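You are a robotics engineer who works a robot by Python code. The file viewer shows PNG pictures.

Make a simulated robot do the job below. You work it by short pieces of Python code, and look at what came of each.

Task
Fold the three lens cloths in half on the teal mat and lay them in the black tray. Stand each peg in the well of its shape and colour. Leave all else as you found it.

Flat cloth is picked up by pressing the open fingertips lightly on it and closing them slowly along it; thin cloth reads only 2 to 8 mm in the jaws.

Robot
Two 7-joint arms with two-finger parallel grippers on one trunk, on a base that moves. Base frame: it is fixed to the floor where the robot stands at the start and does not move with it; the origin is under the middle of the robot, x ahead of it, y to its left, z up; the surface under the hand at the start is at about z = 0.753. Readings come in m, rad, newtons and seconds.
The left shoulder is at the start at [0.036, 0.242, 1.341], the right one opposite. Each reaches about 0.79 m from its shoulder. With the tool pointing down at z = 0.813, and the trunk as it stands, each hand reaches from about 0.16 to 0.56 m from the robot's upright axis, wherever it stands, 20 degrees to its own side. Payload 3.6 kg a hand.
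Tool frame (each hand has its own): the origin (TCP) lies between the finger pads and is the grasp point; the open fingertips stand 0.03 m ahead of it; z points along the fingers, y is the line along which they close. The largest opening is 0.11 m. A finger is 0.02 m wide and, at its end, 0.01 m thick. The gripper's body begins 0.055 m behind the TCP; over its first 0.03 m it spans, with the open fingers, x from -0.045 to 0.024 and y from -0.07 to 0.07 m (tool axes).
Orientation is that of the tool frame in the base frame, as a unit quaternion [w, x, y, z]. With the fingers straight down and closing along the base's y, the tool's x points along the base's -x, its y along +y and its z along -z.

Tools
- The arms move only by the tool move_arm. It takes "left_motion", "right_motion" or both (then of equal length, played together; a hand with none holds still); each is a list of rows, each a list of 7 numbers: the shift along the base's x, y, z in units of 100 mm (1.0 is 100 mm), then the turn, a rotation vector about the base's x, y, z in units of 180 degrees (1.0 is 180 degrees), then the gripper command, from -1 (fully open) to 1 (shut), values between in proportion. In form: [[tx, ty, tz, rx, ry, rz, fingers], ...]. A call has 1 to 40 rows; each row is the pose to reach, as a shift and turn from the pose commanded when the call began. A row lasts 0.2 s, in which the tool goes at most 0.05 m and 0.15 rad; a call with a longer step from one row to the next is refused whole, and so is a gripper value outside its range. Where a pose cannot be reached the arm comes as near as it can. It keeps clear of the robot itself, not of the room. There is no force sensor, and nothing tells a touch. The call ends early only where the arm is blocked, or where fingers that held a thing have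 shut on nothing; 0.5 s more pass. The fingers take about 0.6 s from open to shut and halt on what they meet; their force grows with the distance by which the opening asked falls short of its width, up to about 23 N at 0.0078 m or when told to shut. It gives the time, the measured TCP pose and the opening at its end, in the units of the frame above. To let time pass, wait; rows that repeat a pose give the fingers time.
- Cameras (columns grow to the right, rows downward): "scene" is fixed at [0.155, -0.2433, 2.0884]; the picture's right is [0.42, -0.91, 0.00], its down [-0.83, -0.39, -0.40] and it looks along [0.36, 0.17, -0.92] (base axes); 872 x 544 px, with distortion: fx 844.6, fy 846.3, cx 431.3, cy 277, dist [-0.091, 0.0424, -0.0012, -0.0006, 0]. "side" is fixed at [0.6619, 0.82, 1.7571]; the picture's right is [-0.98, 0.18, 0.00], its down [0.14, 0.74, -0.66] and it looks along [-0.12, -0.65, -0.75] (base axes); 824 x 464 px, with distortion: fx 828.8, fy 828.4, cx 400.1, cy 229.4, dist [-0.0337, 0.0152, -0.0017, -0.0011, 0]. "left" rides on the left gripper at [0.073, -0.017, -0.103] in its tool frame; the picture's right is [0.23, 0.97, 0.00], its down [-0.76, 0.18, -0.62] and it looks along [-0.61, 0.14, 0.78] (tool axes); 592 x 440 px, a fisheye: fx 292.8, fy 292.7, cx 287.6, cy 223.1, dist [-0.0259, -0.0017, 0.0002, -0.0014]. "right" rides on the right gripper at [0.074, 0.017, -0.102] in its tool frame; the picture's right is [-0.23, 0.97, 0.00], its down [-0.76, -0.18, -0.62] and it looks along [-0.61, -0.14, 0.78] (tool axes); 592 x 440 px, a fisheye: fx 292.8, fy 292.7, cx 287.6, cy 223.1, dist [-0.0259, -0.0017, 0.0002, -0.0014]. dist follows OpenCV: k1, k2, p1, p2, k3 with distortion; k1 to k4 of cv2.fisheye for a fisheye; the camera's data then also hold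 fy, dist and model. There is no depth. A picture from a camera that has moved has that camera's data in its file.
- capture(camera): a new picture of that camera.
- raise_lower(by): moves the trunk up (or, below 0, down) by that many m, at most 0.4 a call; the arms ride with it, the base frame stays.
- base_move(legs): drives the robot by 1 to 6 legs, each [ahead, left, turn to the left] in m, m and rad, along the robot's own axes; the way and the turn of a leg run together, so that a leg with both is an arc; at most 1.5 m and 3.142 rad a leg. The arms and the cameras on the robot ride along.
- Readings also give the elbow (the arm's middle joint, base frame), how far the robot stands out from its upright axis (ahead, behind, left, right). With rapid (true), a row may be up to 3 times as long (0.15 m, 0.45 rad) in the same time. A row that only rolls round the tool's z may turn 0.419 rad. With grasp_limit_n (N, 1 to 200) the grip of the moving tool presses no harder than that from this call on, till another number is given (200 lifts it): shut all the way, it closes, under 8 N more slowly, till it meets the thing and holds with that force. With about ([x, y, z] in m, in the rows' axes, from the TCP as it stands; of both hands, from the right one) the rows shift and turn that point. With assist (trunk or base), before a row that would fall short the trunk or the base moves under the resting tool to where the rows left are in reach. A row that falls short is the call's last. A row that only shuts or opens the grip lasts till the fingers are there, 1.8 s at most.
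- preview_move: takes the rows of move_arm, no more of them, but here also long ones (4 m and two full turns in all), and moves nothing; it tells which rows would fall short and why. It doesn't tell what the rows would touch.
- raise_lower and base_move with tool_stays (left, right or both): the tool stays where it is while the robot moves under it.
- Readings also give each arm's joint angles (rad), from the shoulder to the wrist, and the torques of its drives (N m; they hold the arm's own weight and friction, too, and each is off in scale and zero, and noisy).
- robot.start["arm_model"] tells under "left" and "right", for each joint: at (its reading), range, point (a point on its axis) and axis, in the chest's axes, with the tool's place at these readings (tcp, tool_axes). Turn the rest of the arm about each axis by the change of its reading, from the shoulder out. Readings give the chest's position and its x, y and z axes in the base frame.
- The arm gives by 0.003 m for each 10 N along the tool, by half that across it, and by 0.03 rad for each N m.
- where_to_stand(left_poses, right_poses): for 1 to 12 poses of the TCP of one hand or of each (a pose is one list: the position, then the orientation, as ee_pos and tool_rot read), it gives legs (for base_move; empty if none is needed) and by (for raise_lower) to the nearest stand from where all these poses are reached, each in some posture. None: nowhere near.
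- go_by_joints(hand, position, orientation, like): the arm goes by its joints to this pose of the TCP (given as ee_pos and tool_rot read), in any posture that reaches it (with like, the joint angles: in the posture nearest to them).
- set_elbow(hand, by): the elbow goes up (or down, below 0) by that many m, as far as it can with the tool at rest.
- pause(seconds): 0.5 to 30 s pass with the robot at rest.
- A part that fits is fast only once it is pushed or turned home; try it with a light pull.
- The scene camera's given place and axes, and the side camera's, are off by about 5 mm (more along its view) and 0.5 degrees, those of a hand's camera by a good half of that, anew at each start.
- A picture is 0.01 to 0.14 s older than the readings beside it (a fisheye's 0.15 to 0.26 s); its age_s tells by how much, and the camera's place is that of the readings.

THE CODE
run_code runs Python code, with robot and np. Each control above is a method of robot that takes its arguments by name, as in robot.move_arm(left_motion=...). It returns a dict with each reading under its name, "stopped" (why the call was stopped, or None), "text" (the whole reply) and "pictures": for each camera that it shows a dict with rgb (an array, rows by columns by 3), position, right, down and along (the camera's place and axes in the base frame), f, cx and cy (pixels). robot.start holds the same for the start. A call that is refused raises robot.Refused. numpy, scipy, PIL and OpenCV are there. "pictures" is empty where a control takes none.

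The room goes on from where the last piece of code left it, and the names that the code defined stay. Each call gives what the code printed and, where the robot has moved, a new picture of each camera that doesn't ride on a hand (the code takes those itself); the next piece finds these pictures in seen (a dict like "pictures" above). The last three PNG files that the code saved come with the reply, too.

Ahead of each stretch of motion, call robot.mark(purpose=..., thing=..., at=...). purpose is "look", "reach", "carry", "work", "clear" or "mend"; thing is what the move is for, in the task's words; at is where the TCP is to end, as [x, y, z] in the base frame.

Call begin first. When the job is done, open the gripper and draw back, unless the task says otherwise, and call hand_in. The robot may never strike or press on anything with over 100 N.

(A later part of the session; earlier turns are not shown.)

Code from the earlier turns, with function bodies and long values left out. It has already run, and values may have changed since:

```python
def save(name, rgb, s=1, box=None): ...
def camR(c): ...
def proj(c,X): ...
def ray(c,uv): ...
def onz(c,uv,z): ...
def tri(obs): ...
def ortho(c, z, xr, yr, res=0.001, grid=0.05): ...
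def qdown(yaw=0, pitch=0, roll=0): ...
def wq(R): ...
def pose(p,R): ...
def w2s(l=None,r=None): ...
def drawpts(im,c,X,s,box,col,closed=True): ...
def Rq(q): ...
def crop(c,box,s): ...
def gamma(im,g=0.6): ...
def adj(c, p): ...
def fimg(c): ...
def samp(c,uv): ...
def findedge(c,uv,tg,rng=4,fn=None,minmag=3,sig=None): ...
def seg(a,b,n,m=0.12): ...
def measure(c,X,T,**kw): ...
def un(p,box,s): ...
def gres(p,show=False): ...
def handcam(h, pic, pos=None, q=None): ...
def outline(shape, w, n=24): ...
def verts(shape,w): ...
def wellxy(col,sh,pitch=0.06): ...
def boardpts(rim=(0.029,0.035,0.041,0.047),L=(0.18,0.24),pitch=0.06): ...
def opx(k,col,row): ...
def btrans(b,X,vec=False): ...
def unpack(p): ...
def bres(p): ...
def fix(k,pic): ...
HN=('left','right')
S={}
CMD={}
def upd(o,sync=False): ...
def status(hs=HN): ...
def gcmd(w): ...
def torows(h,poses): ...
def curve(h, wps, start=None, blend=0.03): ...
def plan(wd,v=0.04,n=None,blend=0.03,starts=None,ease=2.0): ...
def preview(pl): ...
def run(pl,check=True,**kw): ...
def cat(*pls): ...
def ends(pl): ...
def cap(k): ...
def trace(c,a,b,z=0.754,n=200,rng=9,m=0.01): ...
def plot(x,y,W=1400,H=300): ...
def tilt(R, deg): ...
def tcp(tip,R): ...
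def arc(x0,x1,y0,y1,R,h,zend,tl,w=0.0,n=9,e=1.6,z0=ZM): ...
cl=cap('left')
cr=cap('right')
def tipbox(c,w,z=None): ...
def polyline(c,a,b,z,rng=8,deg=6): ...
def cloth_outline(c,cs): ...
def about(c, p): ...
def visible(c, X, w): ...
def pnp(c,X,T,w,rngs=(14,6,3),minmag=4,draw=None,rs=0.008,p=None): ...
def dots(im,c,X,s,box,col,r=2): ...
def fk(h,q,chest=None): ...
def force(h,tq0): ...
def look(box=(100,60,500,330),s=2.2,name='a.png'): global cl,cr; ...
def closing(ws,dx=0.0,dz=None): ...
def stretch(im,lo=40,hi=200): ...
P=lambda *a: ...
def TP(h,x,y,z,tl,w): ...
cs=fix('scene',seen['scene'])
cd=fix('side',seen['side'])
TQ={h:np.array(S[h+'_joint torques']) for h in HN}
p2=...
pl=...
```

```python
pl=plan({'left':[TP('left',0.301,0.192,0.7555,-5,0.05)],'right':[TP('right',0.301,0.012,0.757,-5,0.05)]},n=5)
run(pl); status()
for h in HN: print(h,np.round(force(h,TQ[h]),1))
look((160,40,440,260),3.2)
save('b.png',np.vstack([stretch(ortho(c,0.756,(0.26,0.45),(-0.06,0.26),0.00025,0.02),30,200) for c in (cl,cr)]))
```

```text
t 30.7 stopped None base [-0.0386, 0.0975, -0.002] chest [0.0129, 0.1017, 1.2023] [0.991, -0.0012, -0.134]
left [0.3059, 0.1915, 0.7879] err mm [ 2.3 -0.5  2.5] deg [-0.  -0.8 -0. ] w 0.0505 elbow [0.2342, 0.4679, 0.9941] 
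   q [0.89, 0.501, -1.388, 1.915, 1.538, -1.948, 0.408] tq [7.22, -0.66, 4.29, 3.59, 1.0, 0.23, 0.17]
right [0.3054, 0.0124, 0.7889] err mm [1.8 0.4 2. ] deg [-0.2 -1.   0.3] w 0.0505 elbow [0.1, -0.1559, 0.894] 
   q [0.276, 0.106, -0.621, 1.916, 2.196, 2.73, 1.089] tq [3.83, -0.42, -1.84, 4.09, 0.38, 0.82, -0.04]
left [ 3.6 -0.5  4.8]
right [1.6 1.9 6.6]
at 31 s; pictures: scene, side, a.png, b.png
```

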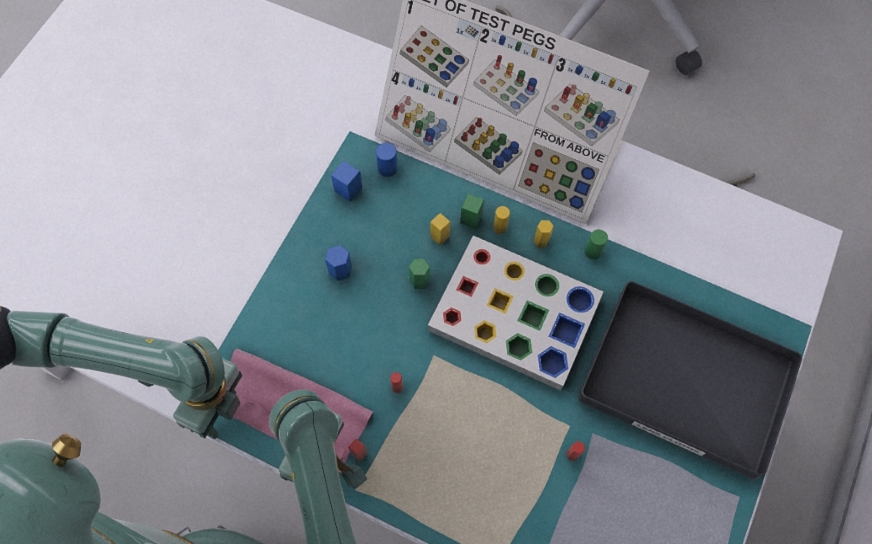

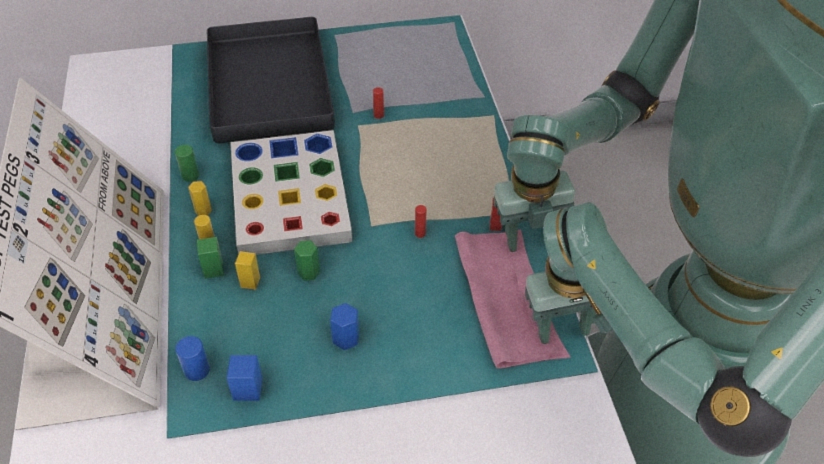

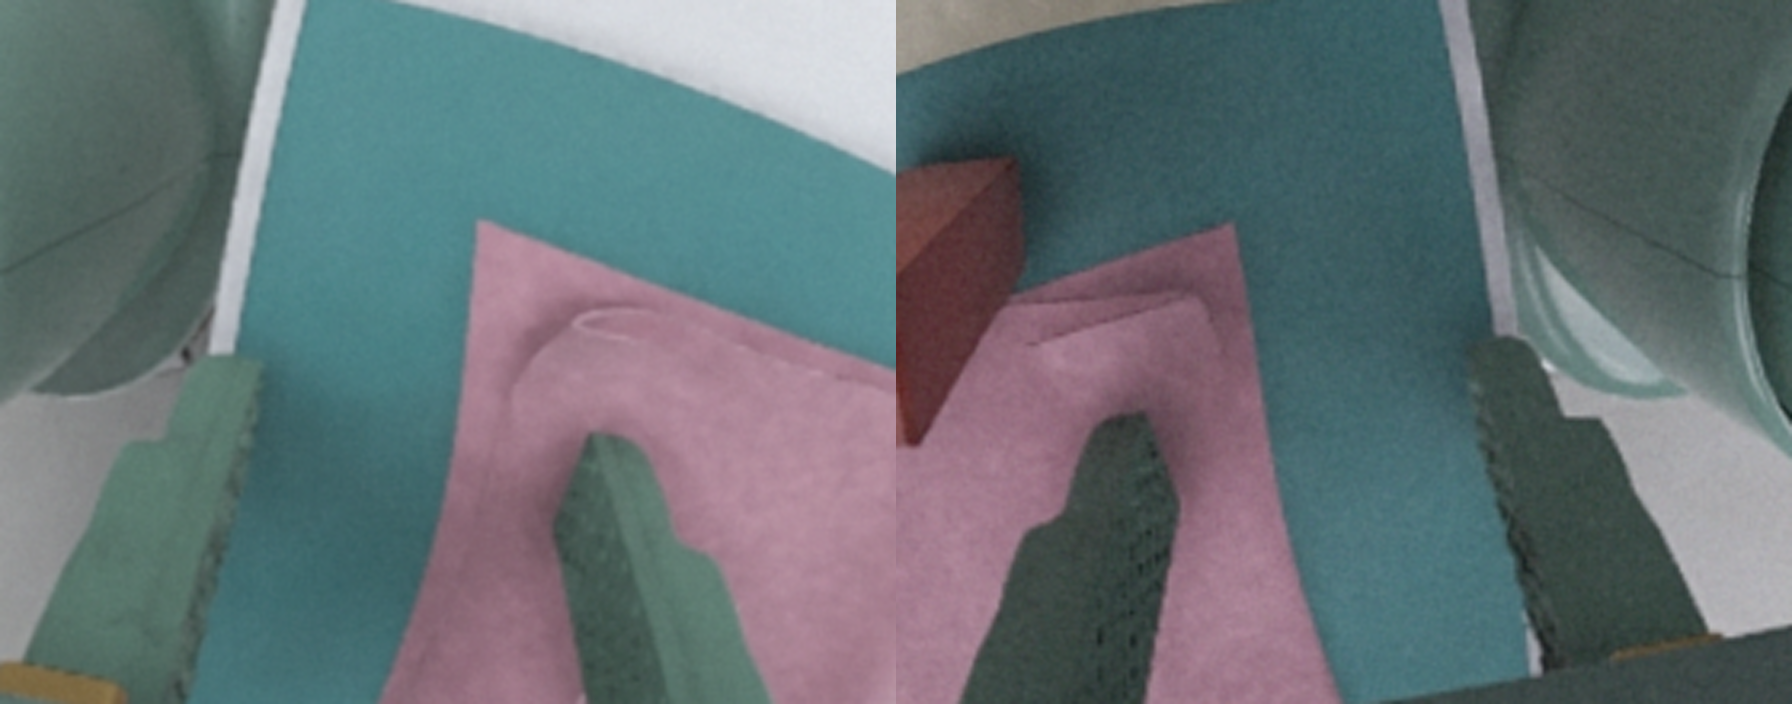

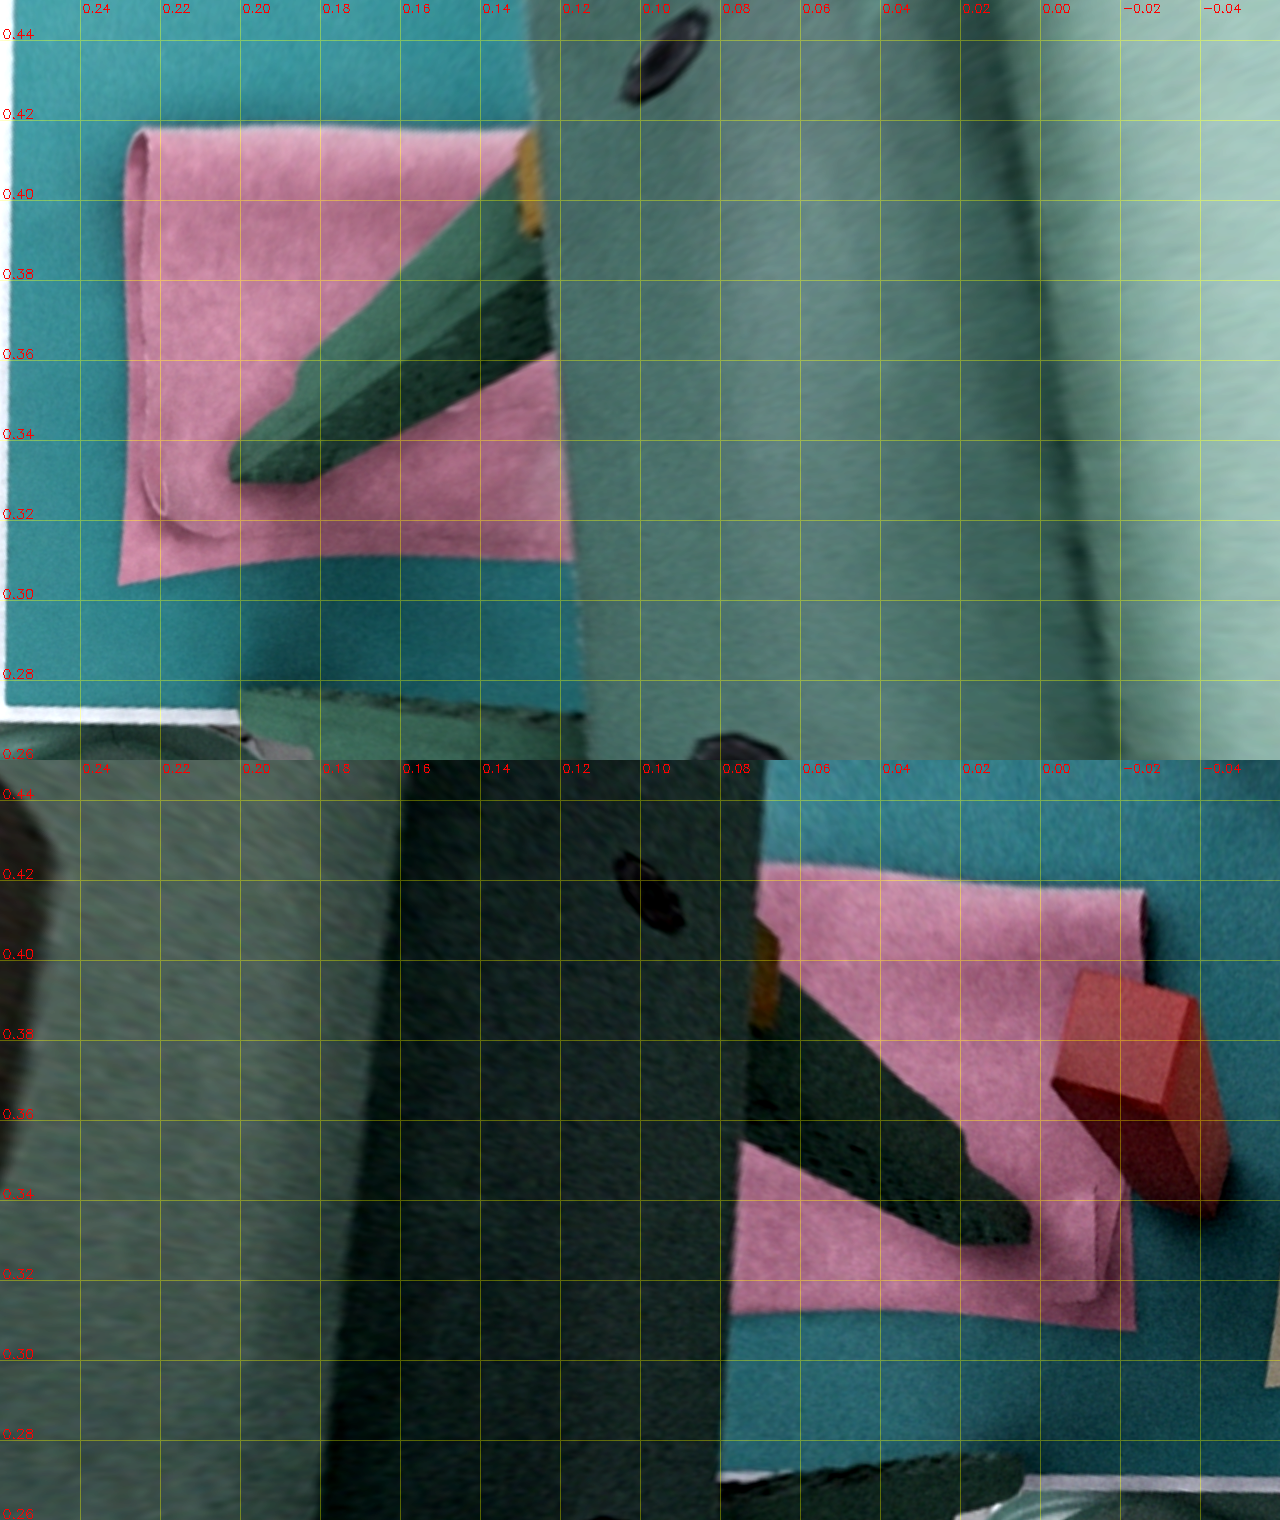

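```python
robot.mark(purpose='reach',thing='pink lens cloth, crease',at=[0.405,0.192,0.781])
pl=plan({'left':[TP('left',0.303,0.192,0.778,-4,0.05),TP('left',0.35,0.192,0.785,-2,0.046),TP('left',0.405,0.192,0.778,0,0.046),TP('left',0.405,0.192,0.7505,0,0.046)],
         'right':[TP('right',0.303,0.012,0.780,-4,0.05),TP('right',0.35,0.012,0.787,-2,0.046),TP('right',0.405,0.012,0.780,0,0.046),TP('right',0.405,0.012,0.7528,0,0.046)]},v=0.022,blend=0.012)
print(len(pl['left']))
run(pl); status()
look((130,40,470,280),2.6)
save('b.png',np.vstack([stretch(ortho(c,0.756,(0.28,0.46),(-0.06,0.26),0.00025,0.02),30,200) for c in (cl,cr)]))
```

```text
9
t 33.0 stopped None base [-0.0386, 0.0975, -0.002] chest [0.0123, 0.1018, 1.2023] [0.9911, -0.0013, -0.1335]
left [0.4056, 0.1919, 0.7839] err mm [ 0.6 -0.1  3.4] deg [ 0.1  0.6 -0. ] w 0.0471 elbow [0.2592, 0.4379, 1.005] 
   q [0.967, 0.398, -1.297, 1.583, 1.497, -1.857, 0.126] tq [9.52, -0.09, 5.06, 2.39, 0.02, -0.22, 0.2]
right [0.406, 0.0121, 0.7858] err mm [1.  0.1 3. ] deg [-0.2  0.2  0.2] w 0.0471 elbow [0.1549, -0.114, 0.913] 
   q [0.454, -0.044, -0.454, 1.588, 2.311, 2.435, 1.108] tq [7.97, -1.63, -2.17, 3.82, 0.1, 0.29, -0.06]
at 33 s; pictures: scene, side, a.png, b.png
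```

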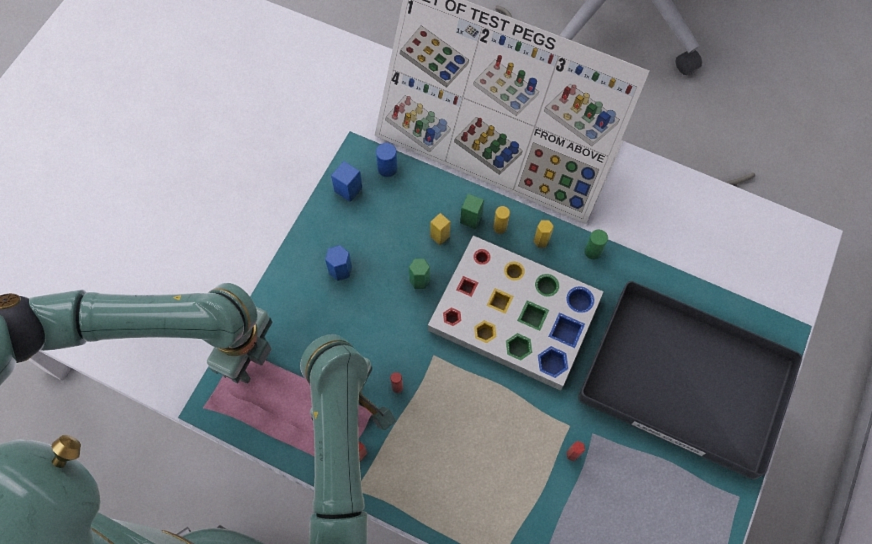

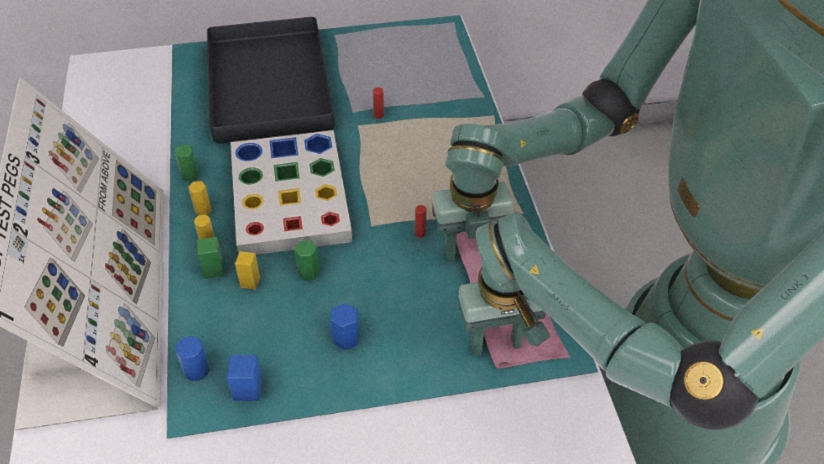

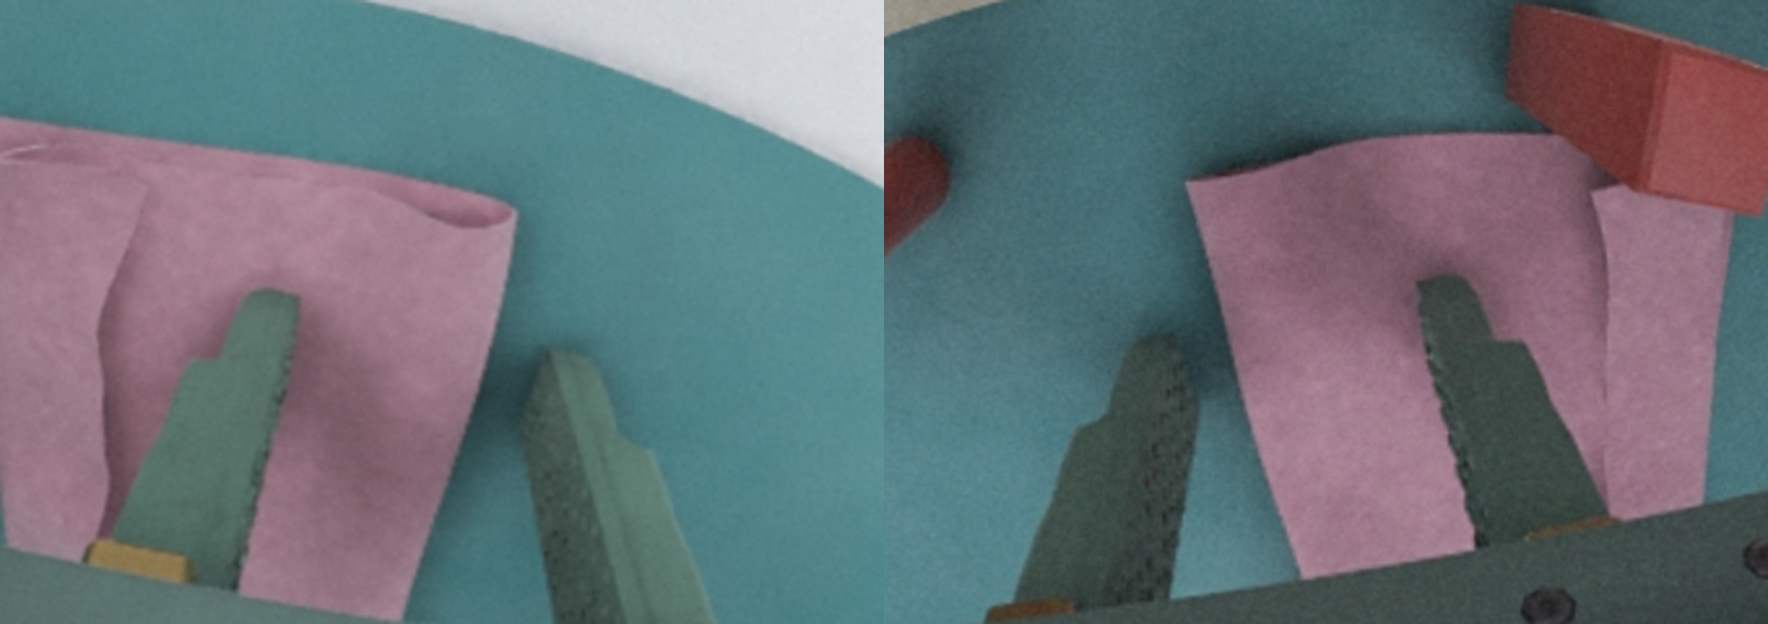

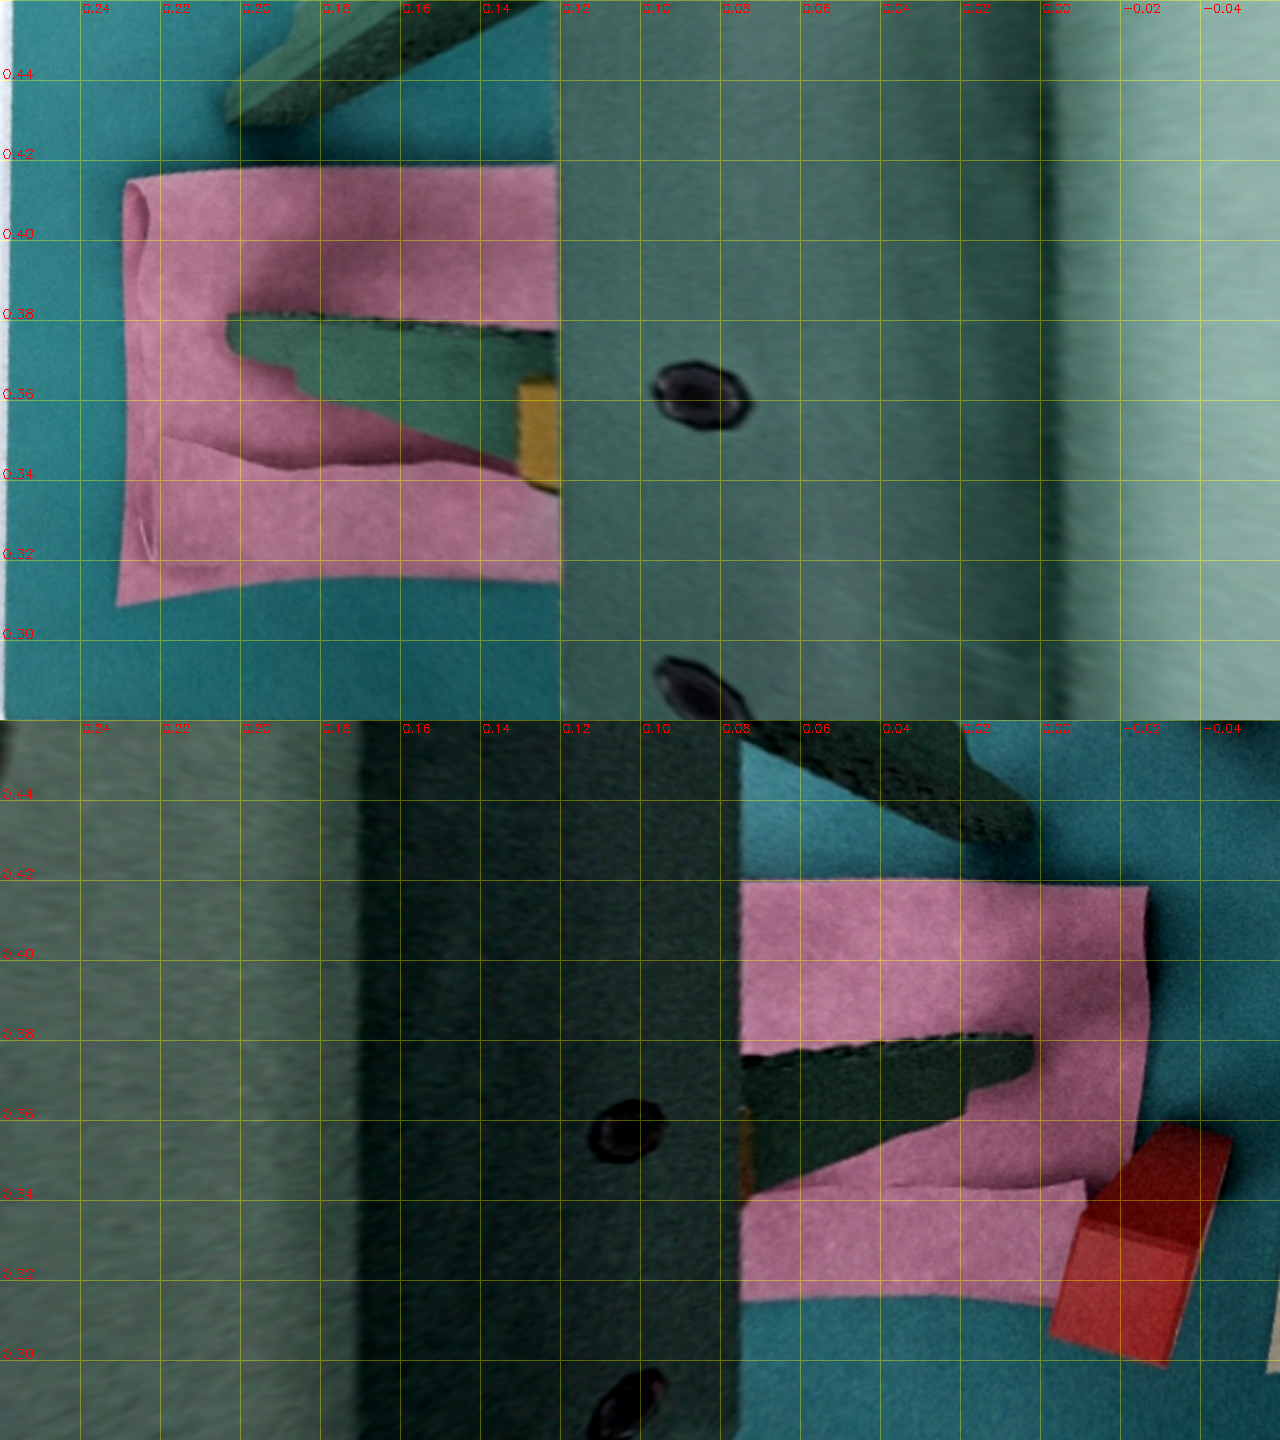

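```python
robot.mark(purpose='reach',thing='pink lens cloth, crease',at=[0.405,0.192,0.781])
def closing(ws,dx=0.0,dz=0.0):
    pl={}
    for h in HN:
        p,R,w0=CMD[h]; n=len(ws); d=dx[h] if isinstance(dx,dict) else dx
        pl[h]=[(p+np.array([d*(i+1)/n,0,dz*(i+1)/n]),R,w) for i,w in enumerate(ws)]
    return pl
run(closing([0.042,0.038,0.034,0.030,0.026,0.022],dx=-0.001,dz=-0.0005)); status()
look((130,40,470,280),2.6)
save('b.png',np.vstack([stretch(ortho(c,0.756,(0.28,0.46),(-0.06,0.26),0.00025,0.02),30,200) for c in (cl,cr)]))
```

```text
t 34.7 stopped None base [-0.0386, 0.0975, -0.002] chest [0.0116, 0.1016, 1.202] [0.9911, -0.0013, -0.1329]
left [0.4031, 0.1914, 0.7841] err mm [-0.9 -0.6  4.1] deg [-0.2  0.3  0.1] w 0.0223 elbow [0.258, 0.4391, 1.0041] 
   q [0.963, 0.401, -1.299, 1.595, 1.492, -1.854, 0.131] tq [8.71, 0.51, 5.28, 2.54, -0.3, -0.2, 0.03]
right [0.4042, 0.0129, 0.7858] err mm [0.2 0.9 3.5] deg [0.  0.2 0.1] w 0.0223 elbow [0.153, -0.1139, 0.912] 
   q [0.449, -0.045, -0.452, 1.593, 2.309, 2.436, 1.108] tq [8.26, -0.79, -1.75, 3.66, -0.27, -0.18, -0.12]
at 35 s; pictures: scene, side, a.png, b.png
```

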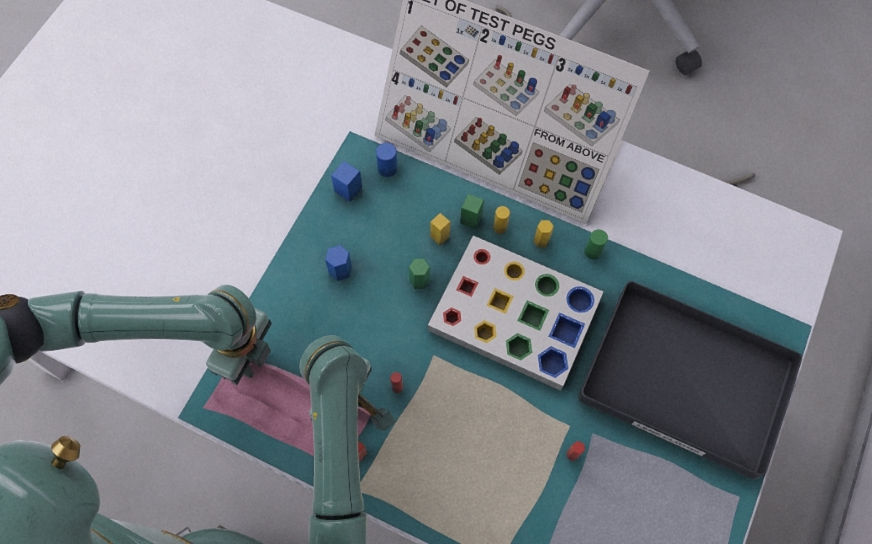

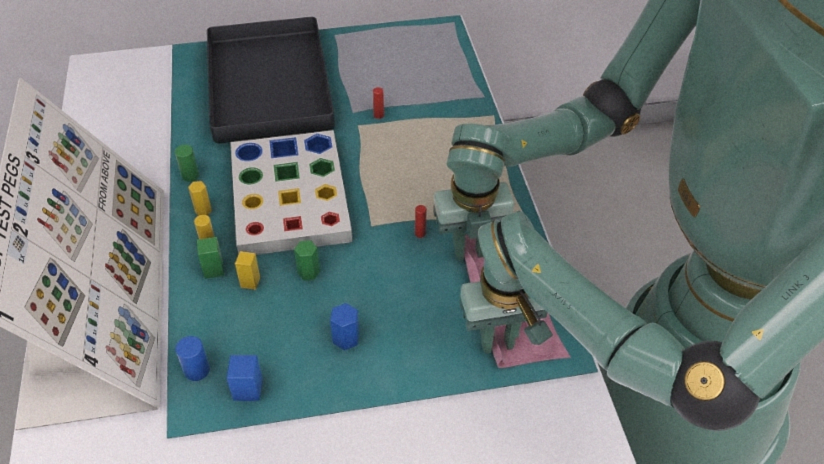

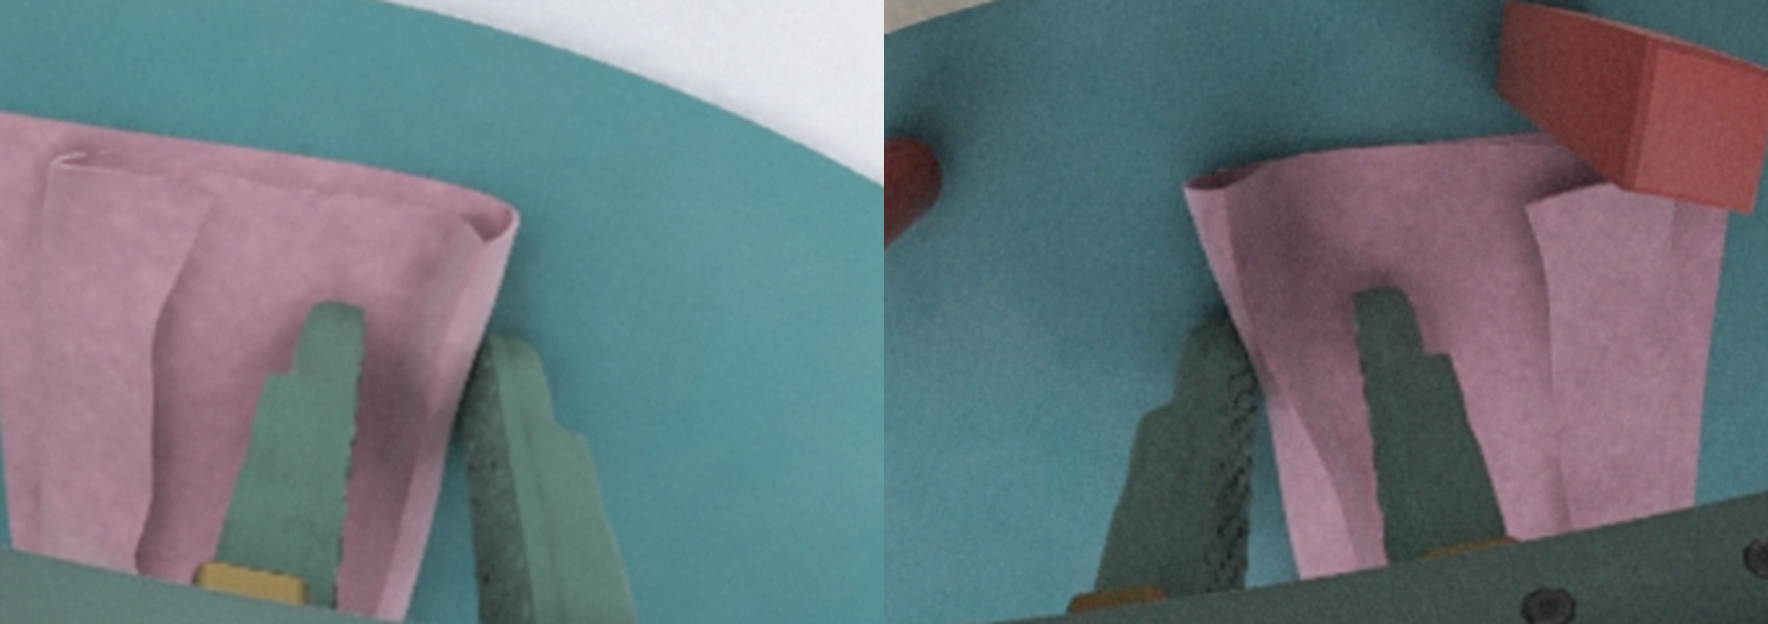

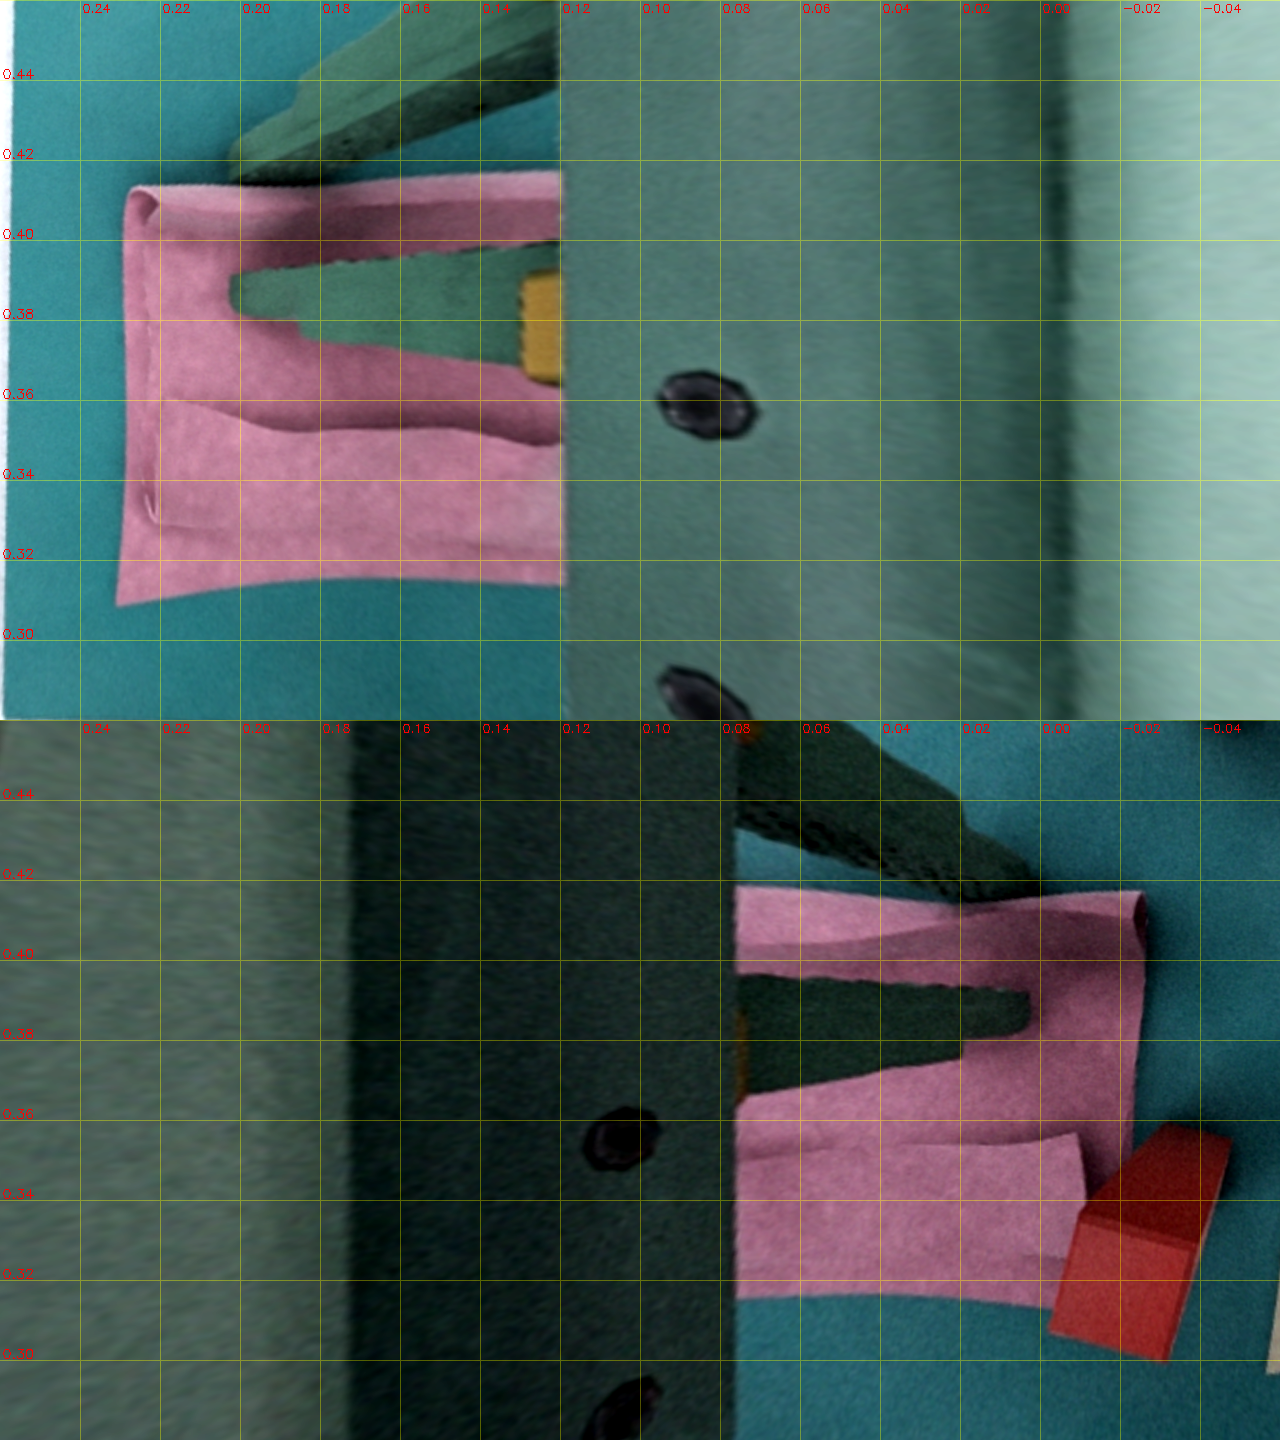

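```python
run(closing([0.018,0.014,0.009,0.0,0.0],dx=0.0025,dz=0.0)); status()
look((130,40,470,280),2.6,'b.png')
if min(S['left_gripper_width'],S['right_gripper_width'])>0.001:
    robot.mark(purpose='mend',thing='pink lens cloth, let the edge fall straight',at=[0.37,0.192,0.905])
    pl=plan({'left':[TP('left',0.400,0.192,0.79,0,0),TP('left',0.365,0.193,0.875,0,0)],'right':[TP('right',0.400,0.012,0.792,0,0),TP('right',0.365,0.013,0.877,0,0)]},v=0.022,blend=0.015)
    run(pl); status()
    look((0,0,592,330),1.5)
    save('c.png',crop(cap('side'),(400,150,660,420),3.5))
```

```text
t 36.1 stopped None base [-0.0386, 0.0975, -0.002] chest [0.0119, 0.1018, 1.202] [0.9911, -0.0012, -0.1333]
left [0.4071, 0.1916, 0.7844] err mm [ 0.6 -0.4  4.4] deg [ 0.2  0.3 -0. ] w 0.0074 elbow [0.259, 0.437, 1.0049] 
   q [0.969, 0.394, -1.297, 1.581, 1.494, -1.855, 0.124] tq [8.19, -0.13, 4.02, 1.72, 0.11, -0.09, -0.01]
right [0.4077, 0.0133, 0.7878] err mm [1.2 1.3 5.5] deg [-0.2 -0.6  0.2] w 0.0074 elbow [0.154, -0.112, 0.9119] 
   q [0.45, -0.049, -0.449, 1.595, 2.304, 2.426, 1.11] tq [5.85, 0.31, -1.68, 2.19, -0.09, 0.43, -0.13]
t 38.1 stopped None base [-0.0386, 0.0975, -0.002] chest [0.0132, 0.1019, 1.202] [0.9909, -0.0012, -0.1346]
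left [0.3657, 0.1933, 0.9051] err mm [0.7 0.3 0.1] deg [-0.   0.2  0.2] w 0.0022 elbow [0.2861, 0.4698, 1.0651] 
   q [1.19, 0.508, -1.33, 1.977, 1.883, -2.129, 0.548] tq [11.11, -0.94, 8.91, 2.64, 0.17, -0.15, 0.05]
right [0.3658, 0.0132, 0.9068] err mm [ 0.8  0.2 -0.2] deg [-0.4 -0.4  0.2] w 0.0019 elbow [0.2401, -0.2201, 0.979] 
   q [0.833, 0.33, -0.908, 1.974, 2.676, 2.864, 1.433] tq [11.46, 0.48, 2.3, 3.74, -0.03, 0.18, -0.01]
at 40 s; pictures: scene, side, b.png, a.png, c.png
```

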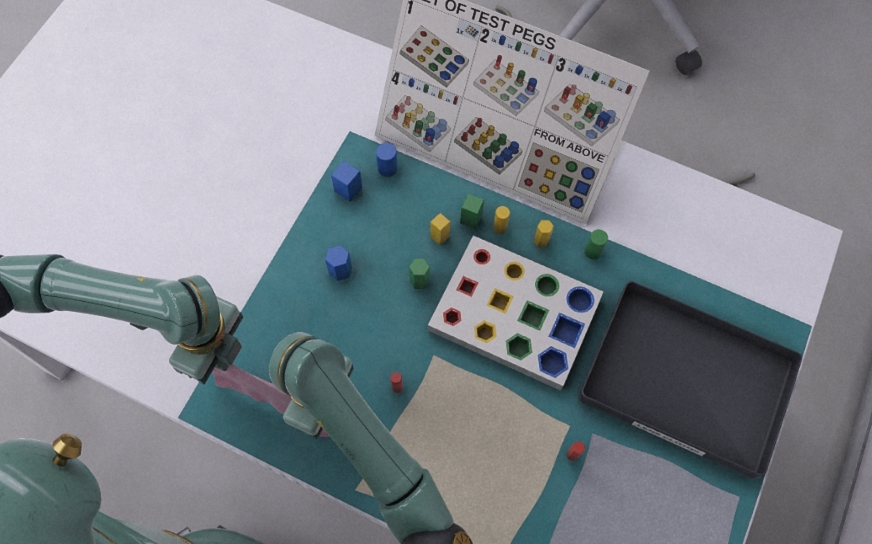

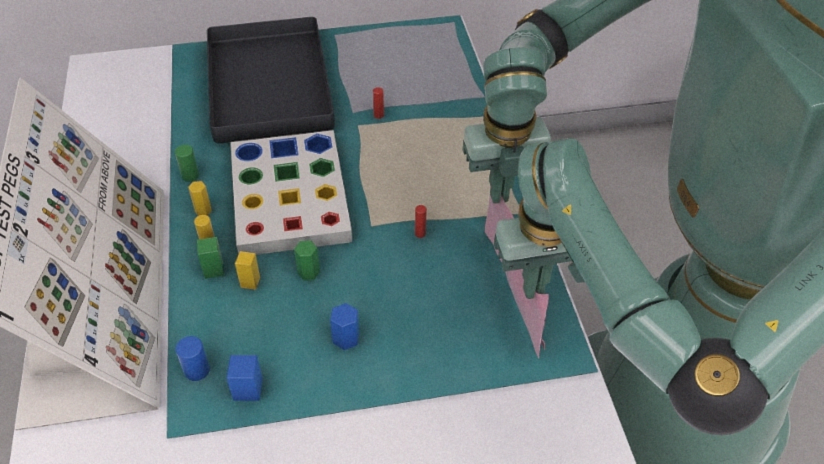

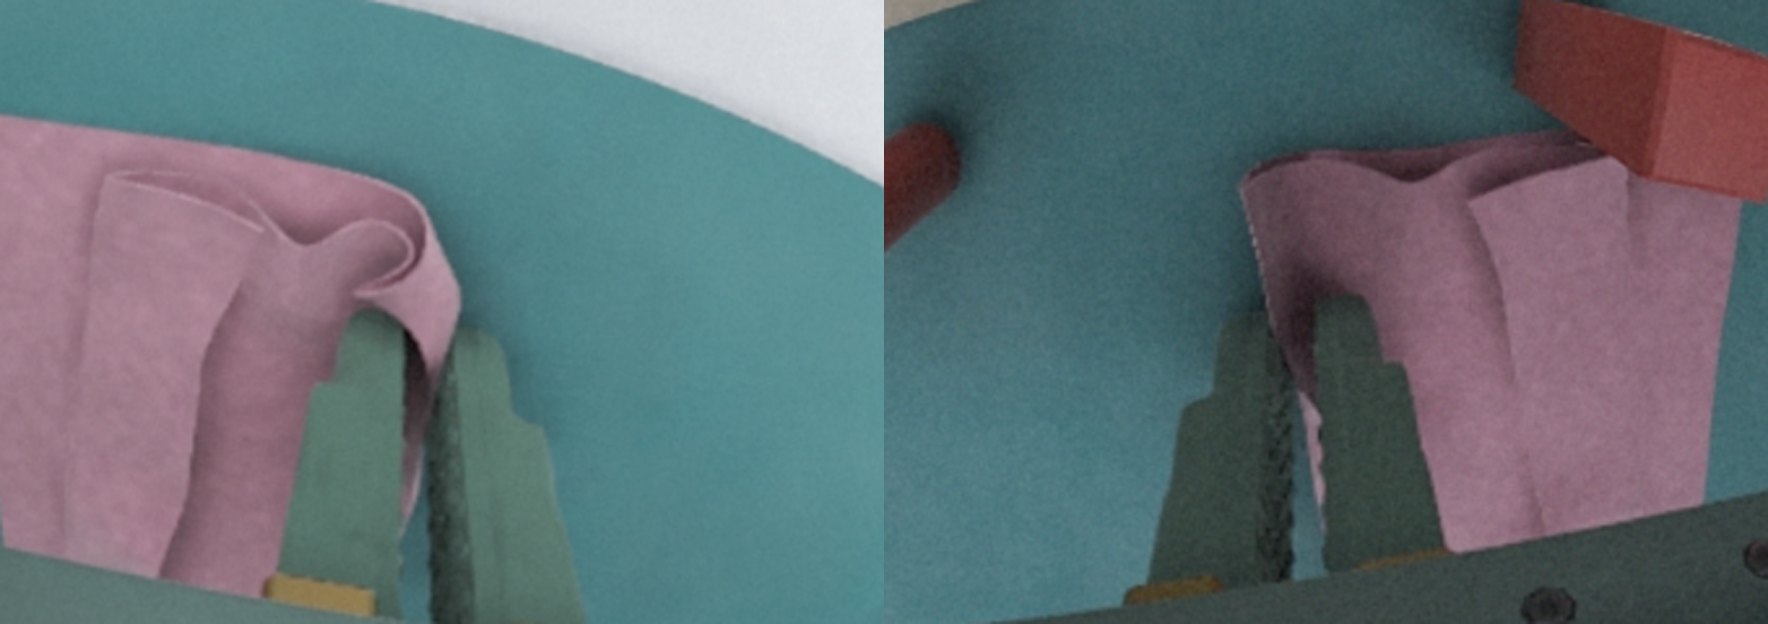

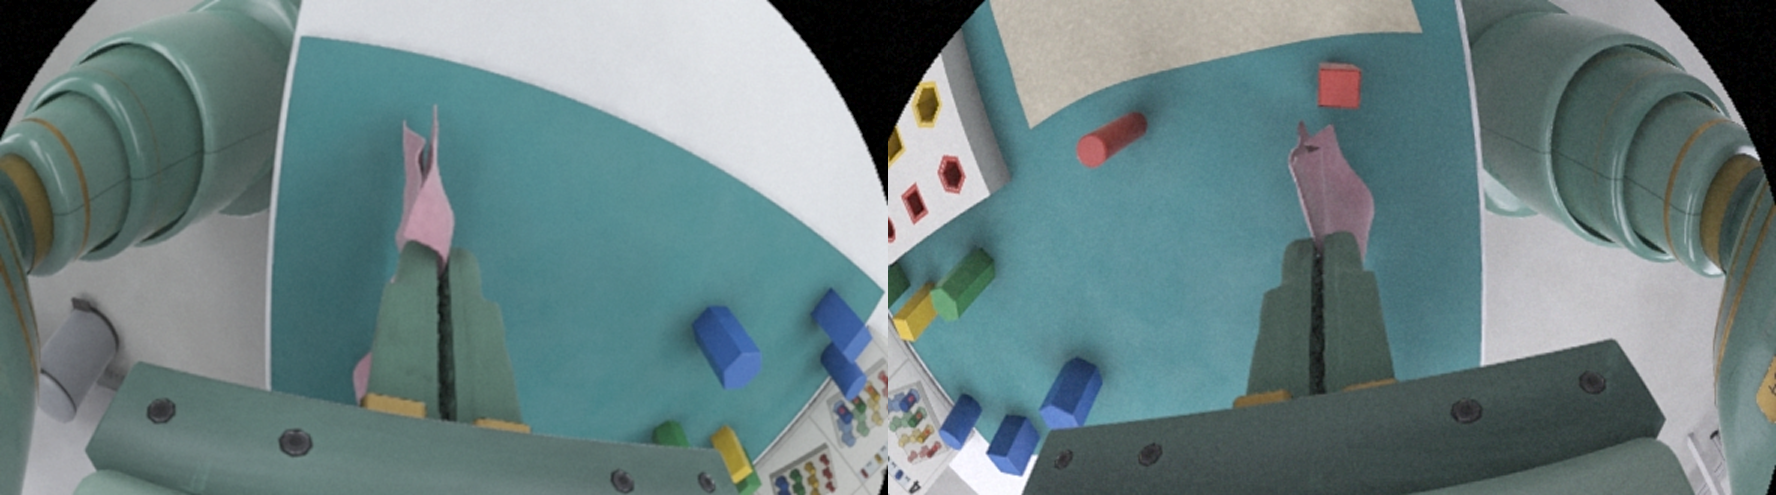

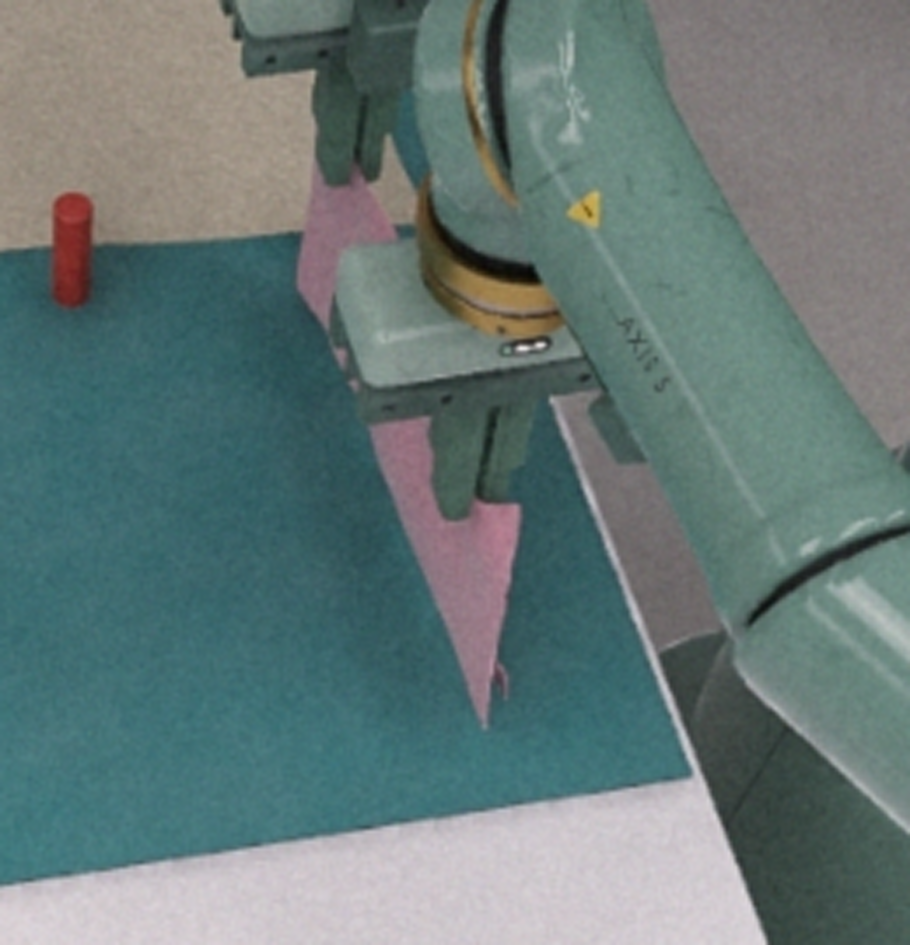

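```python
cd=cap('side'); cs=cap('scene')
print(tri([(cd,un((485,727),(400,150),3.5)),(cl,un((435,105),(0,0),1.5))]))
print(tri([(cd,un((503,698),(400,150),3.5)),(cl,un((404,122),(0,0),1.5))]))
print(tri([(cd,un((519,507),(400,150),3.5)),(cl,un((397,245),(0,0),1.5))]))
save('a.png',np.hstack([stretch(crop(cl,(220,50,360,210),5.5),40,190),stretch(crop(cr,(220,50,360,210),5.5),20,170)]))
save('b.png',crop(cs,(190,320,400,480),5))
```

```text
(array([0.35758483, 0.23266537, 0.77580533]), [array([0.6, 0.3]), array([0.8, 0.9])])
(array([0.34489003, 0.21917834, 0.77253852]), [array([1.1, 0.5]), array([1.4, 1.5])])
(array([0.35153418, 0.20652011, 0.88617098]), [array([-0.1, -0.1]), array([-0.1, -0.3])])
at 40 s; pictures: a.png, b.png
```

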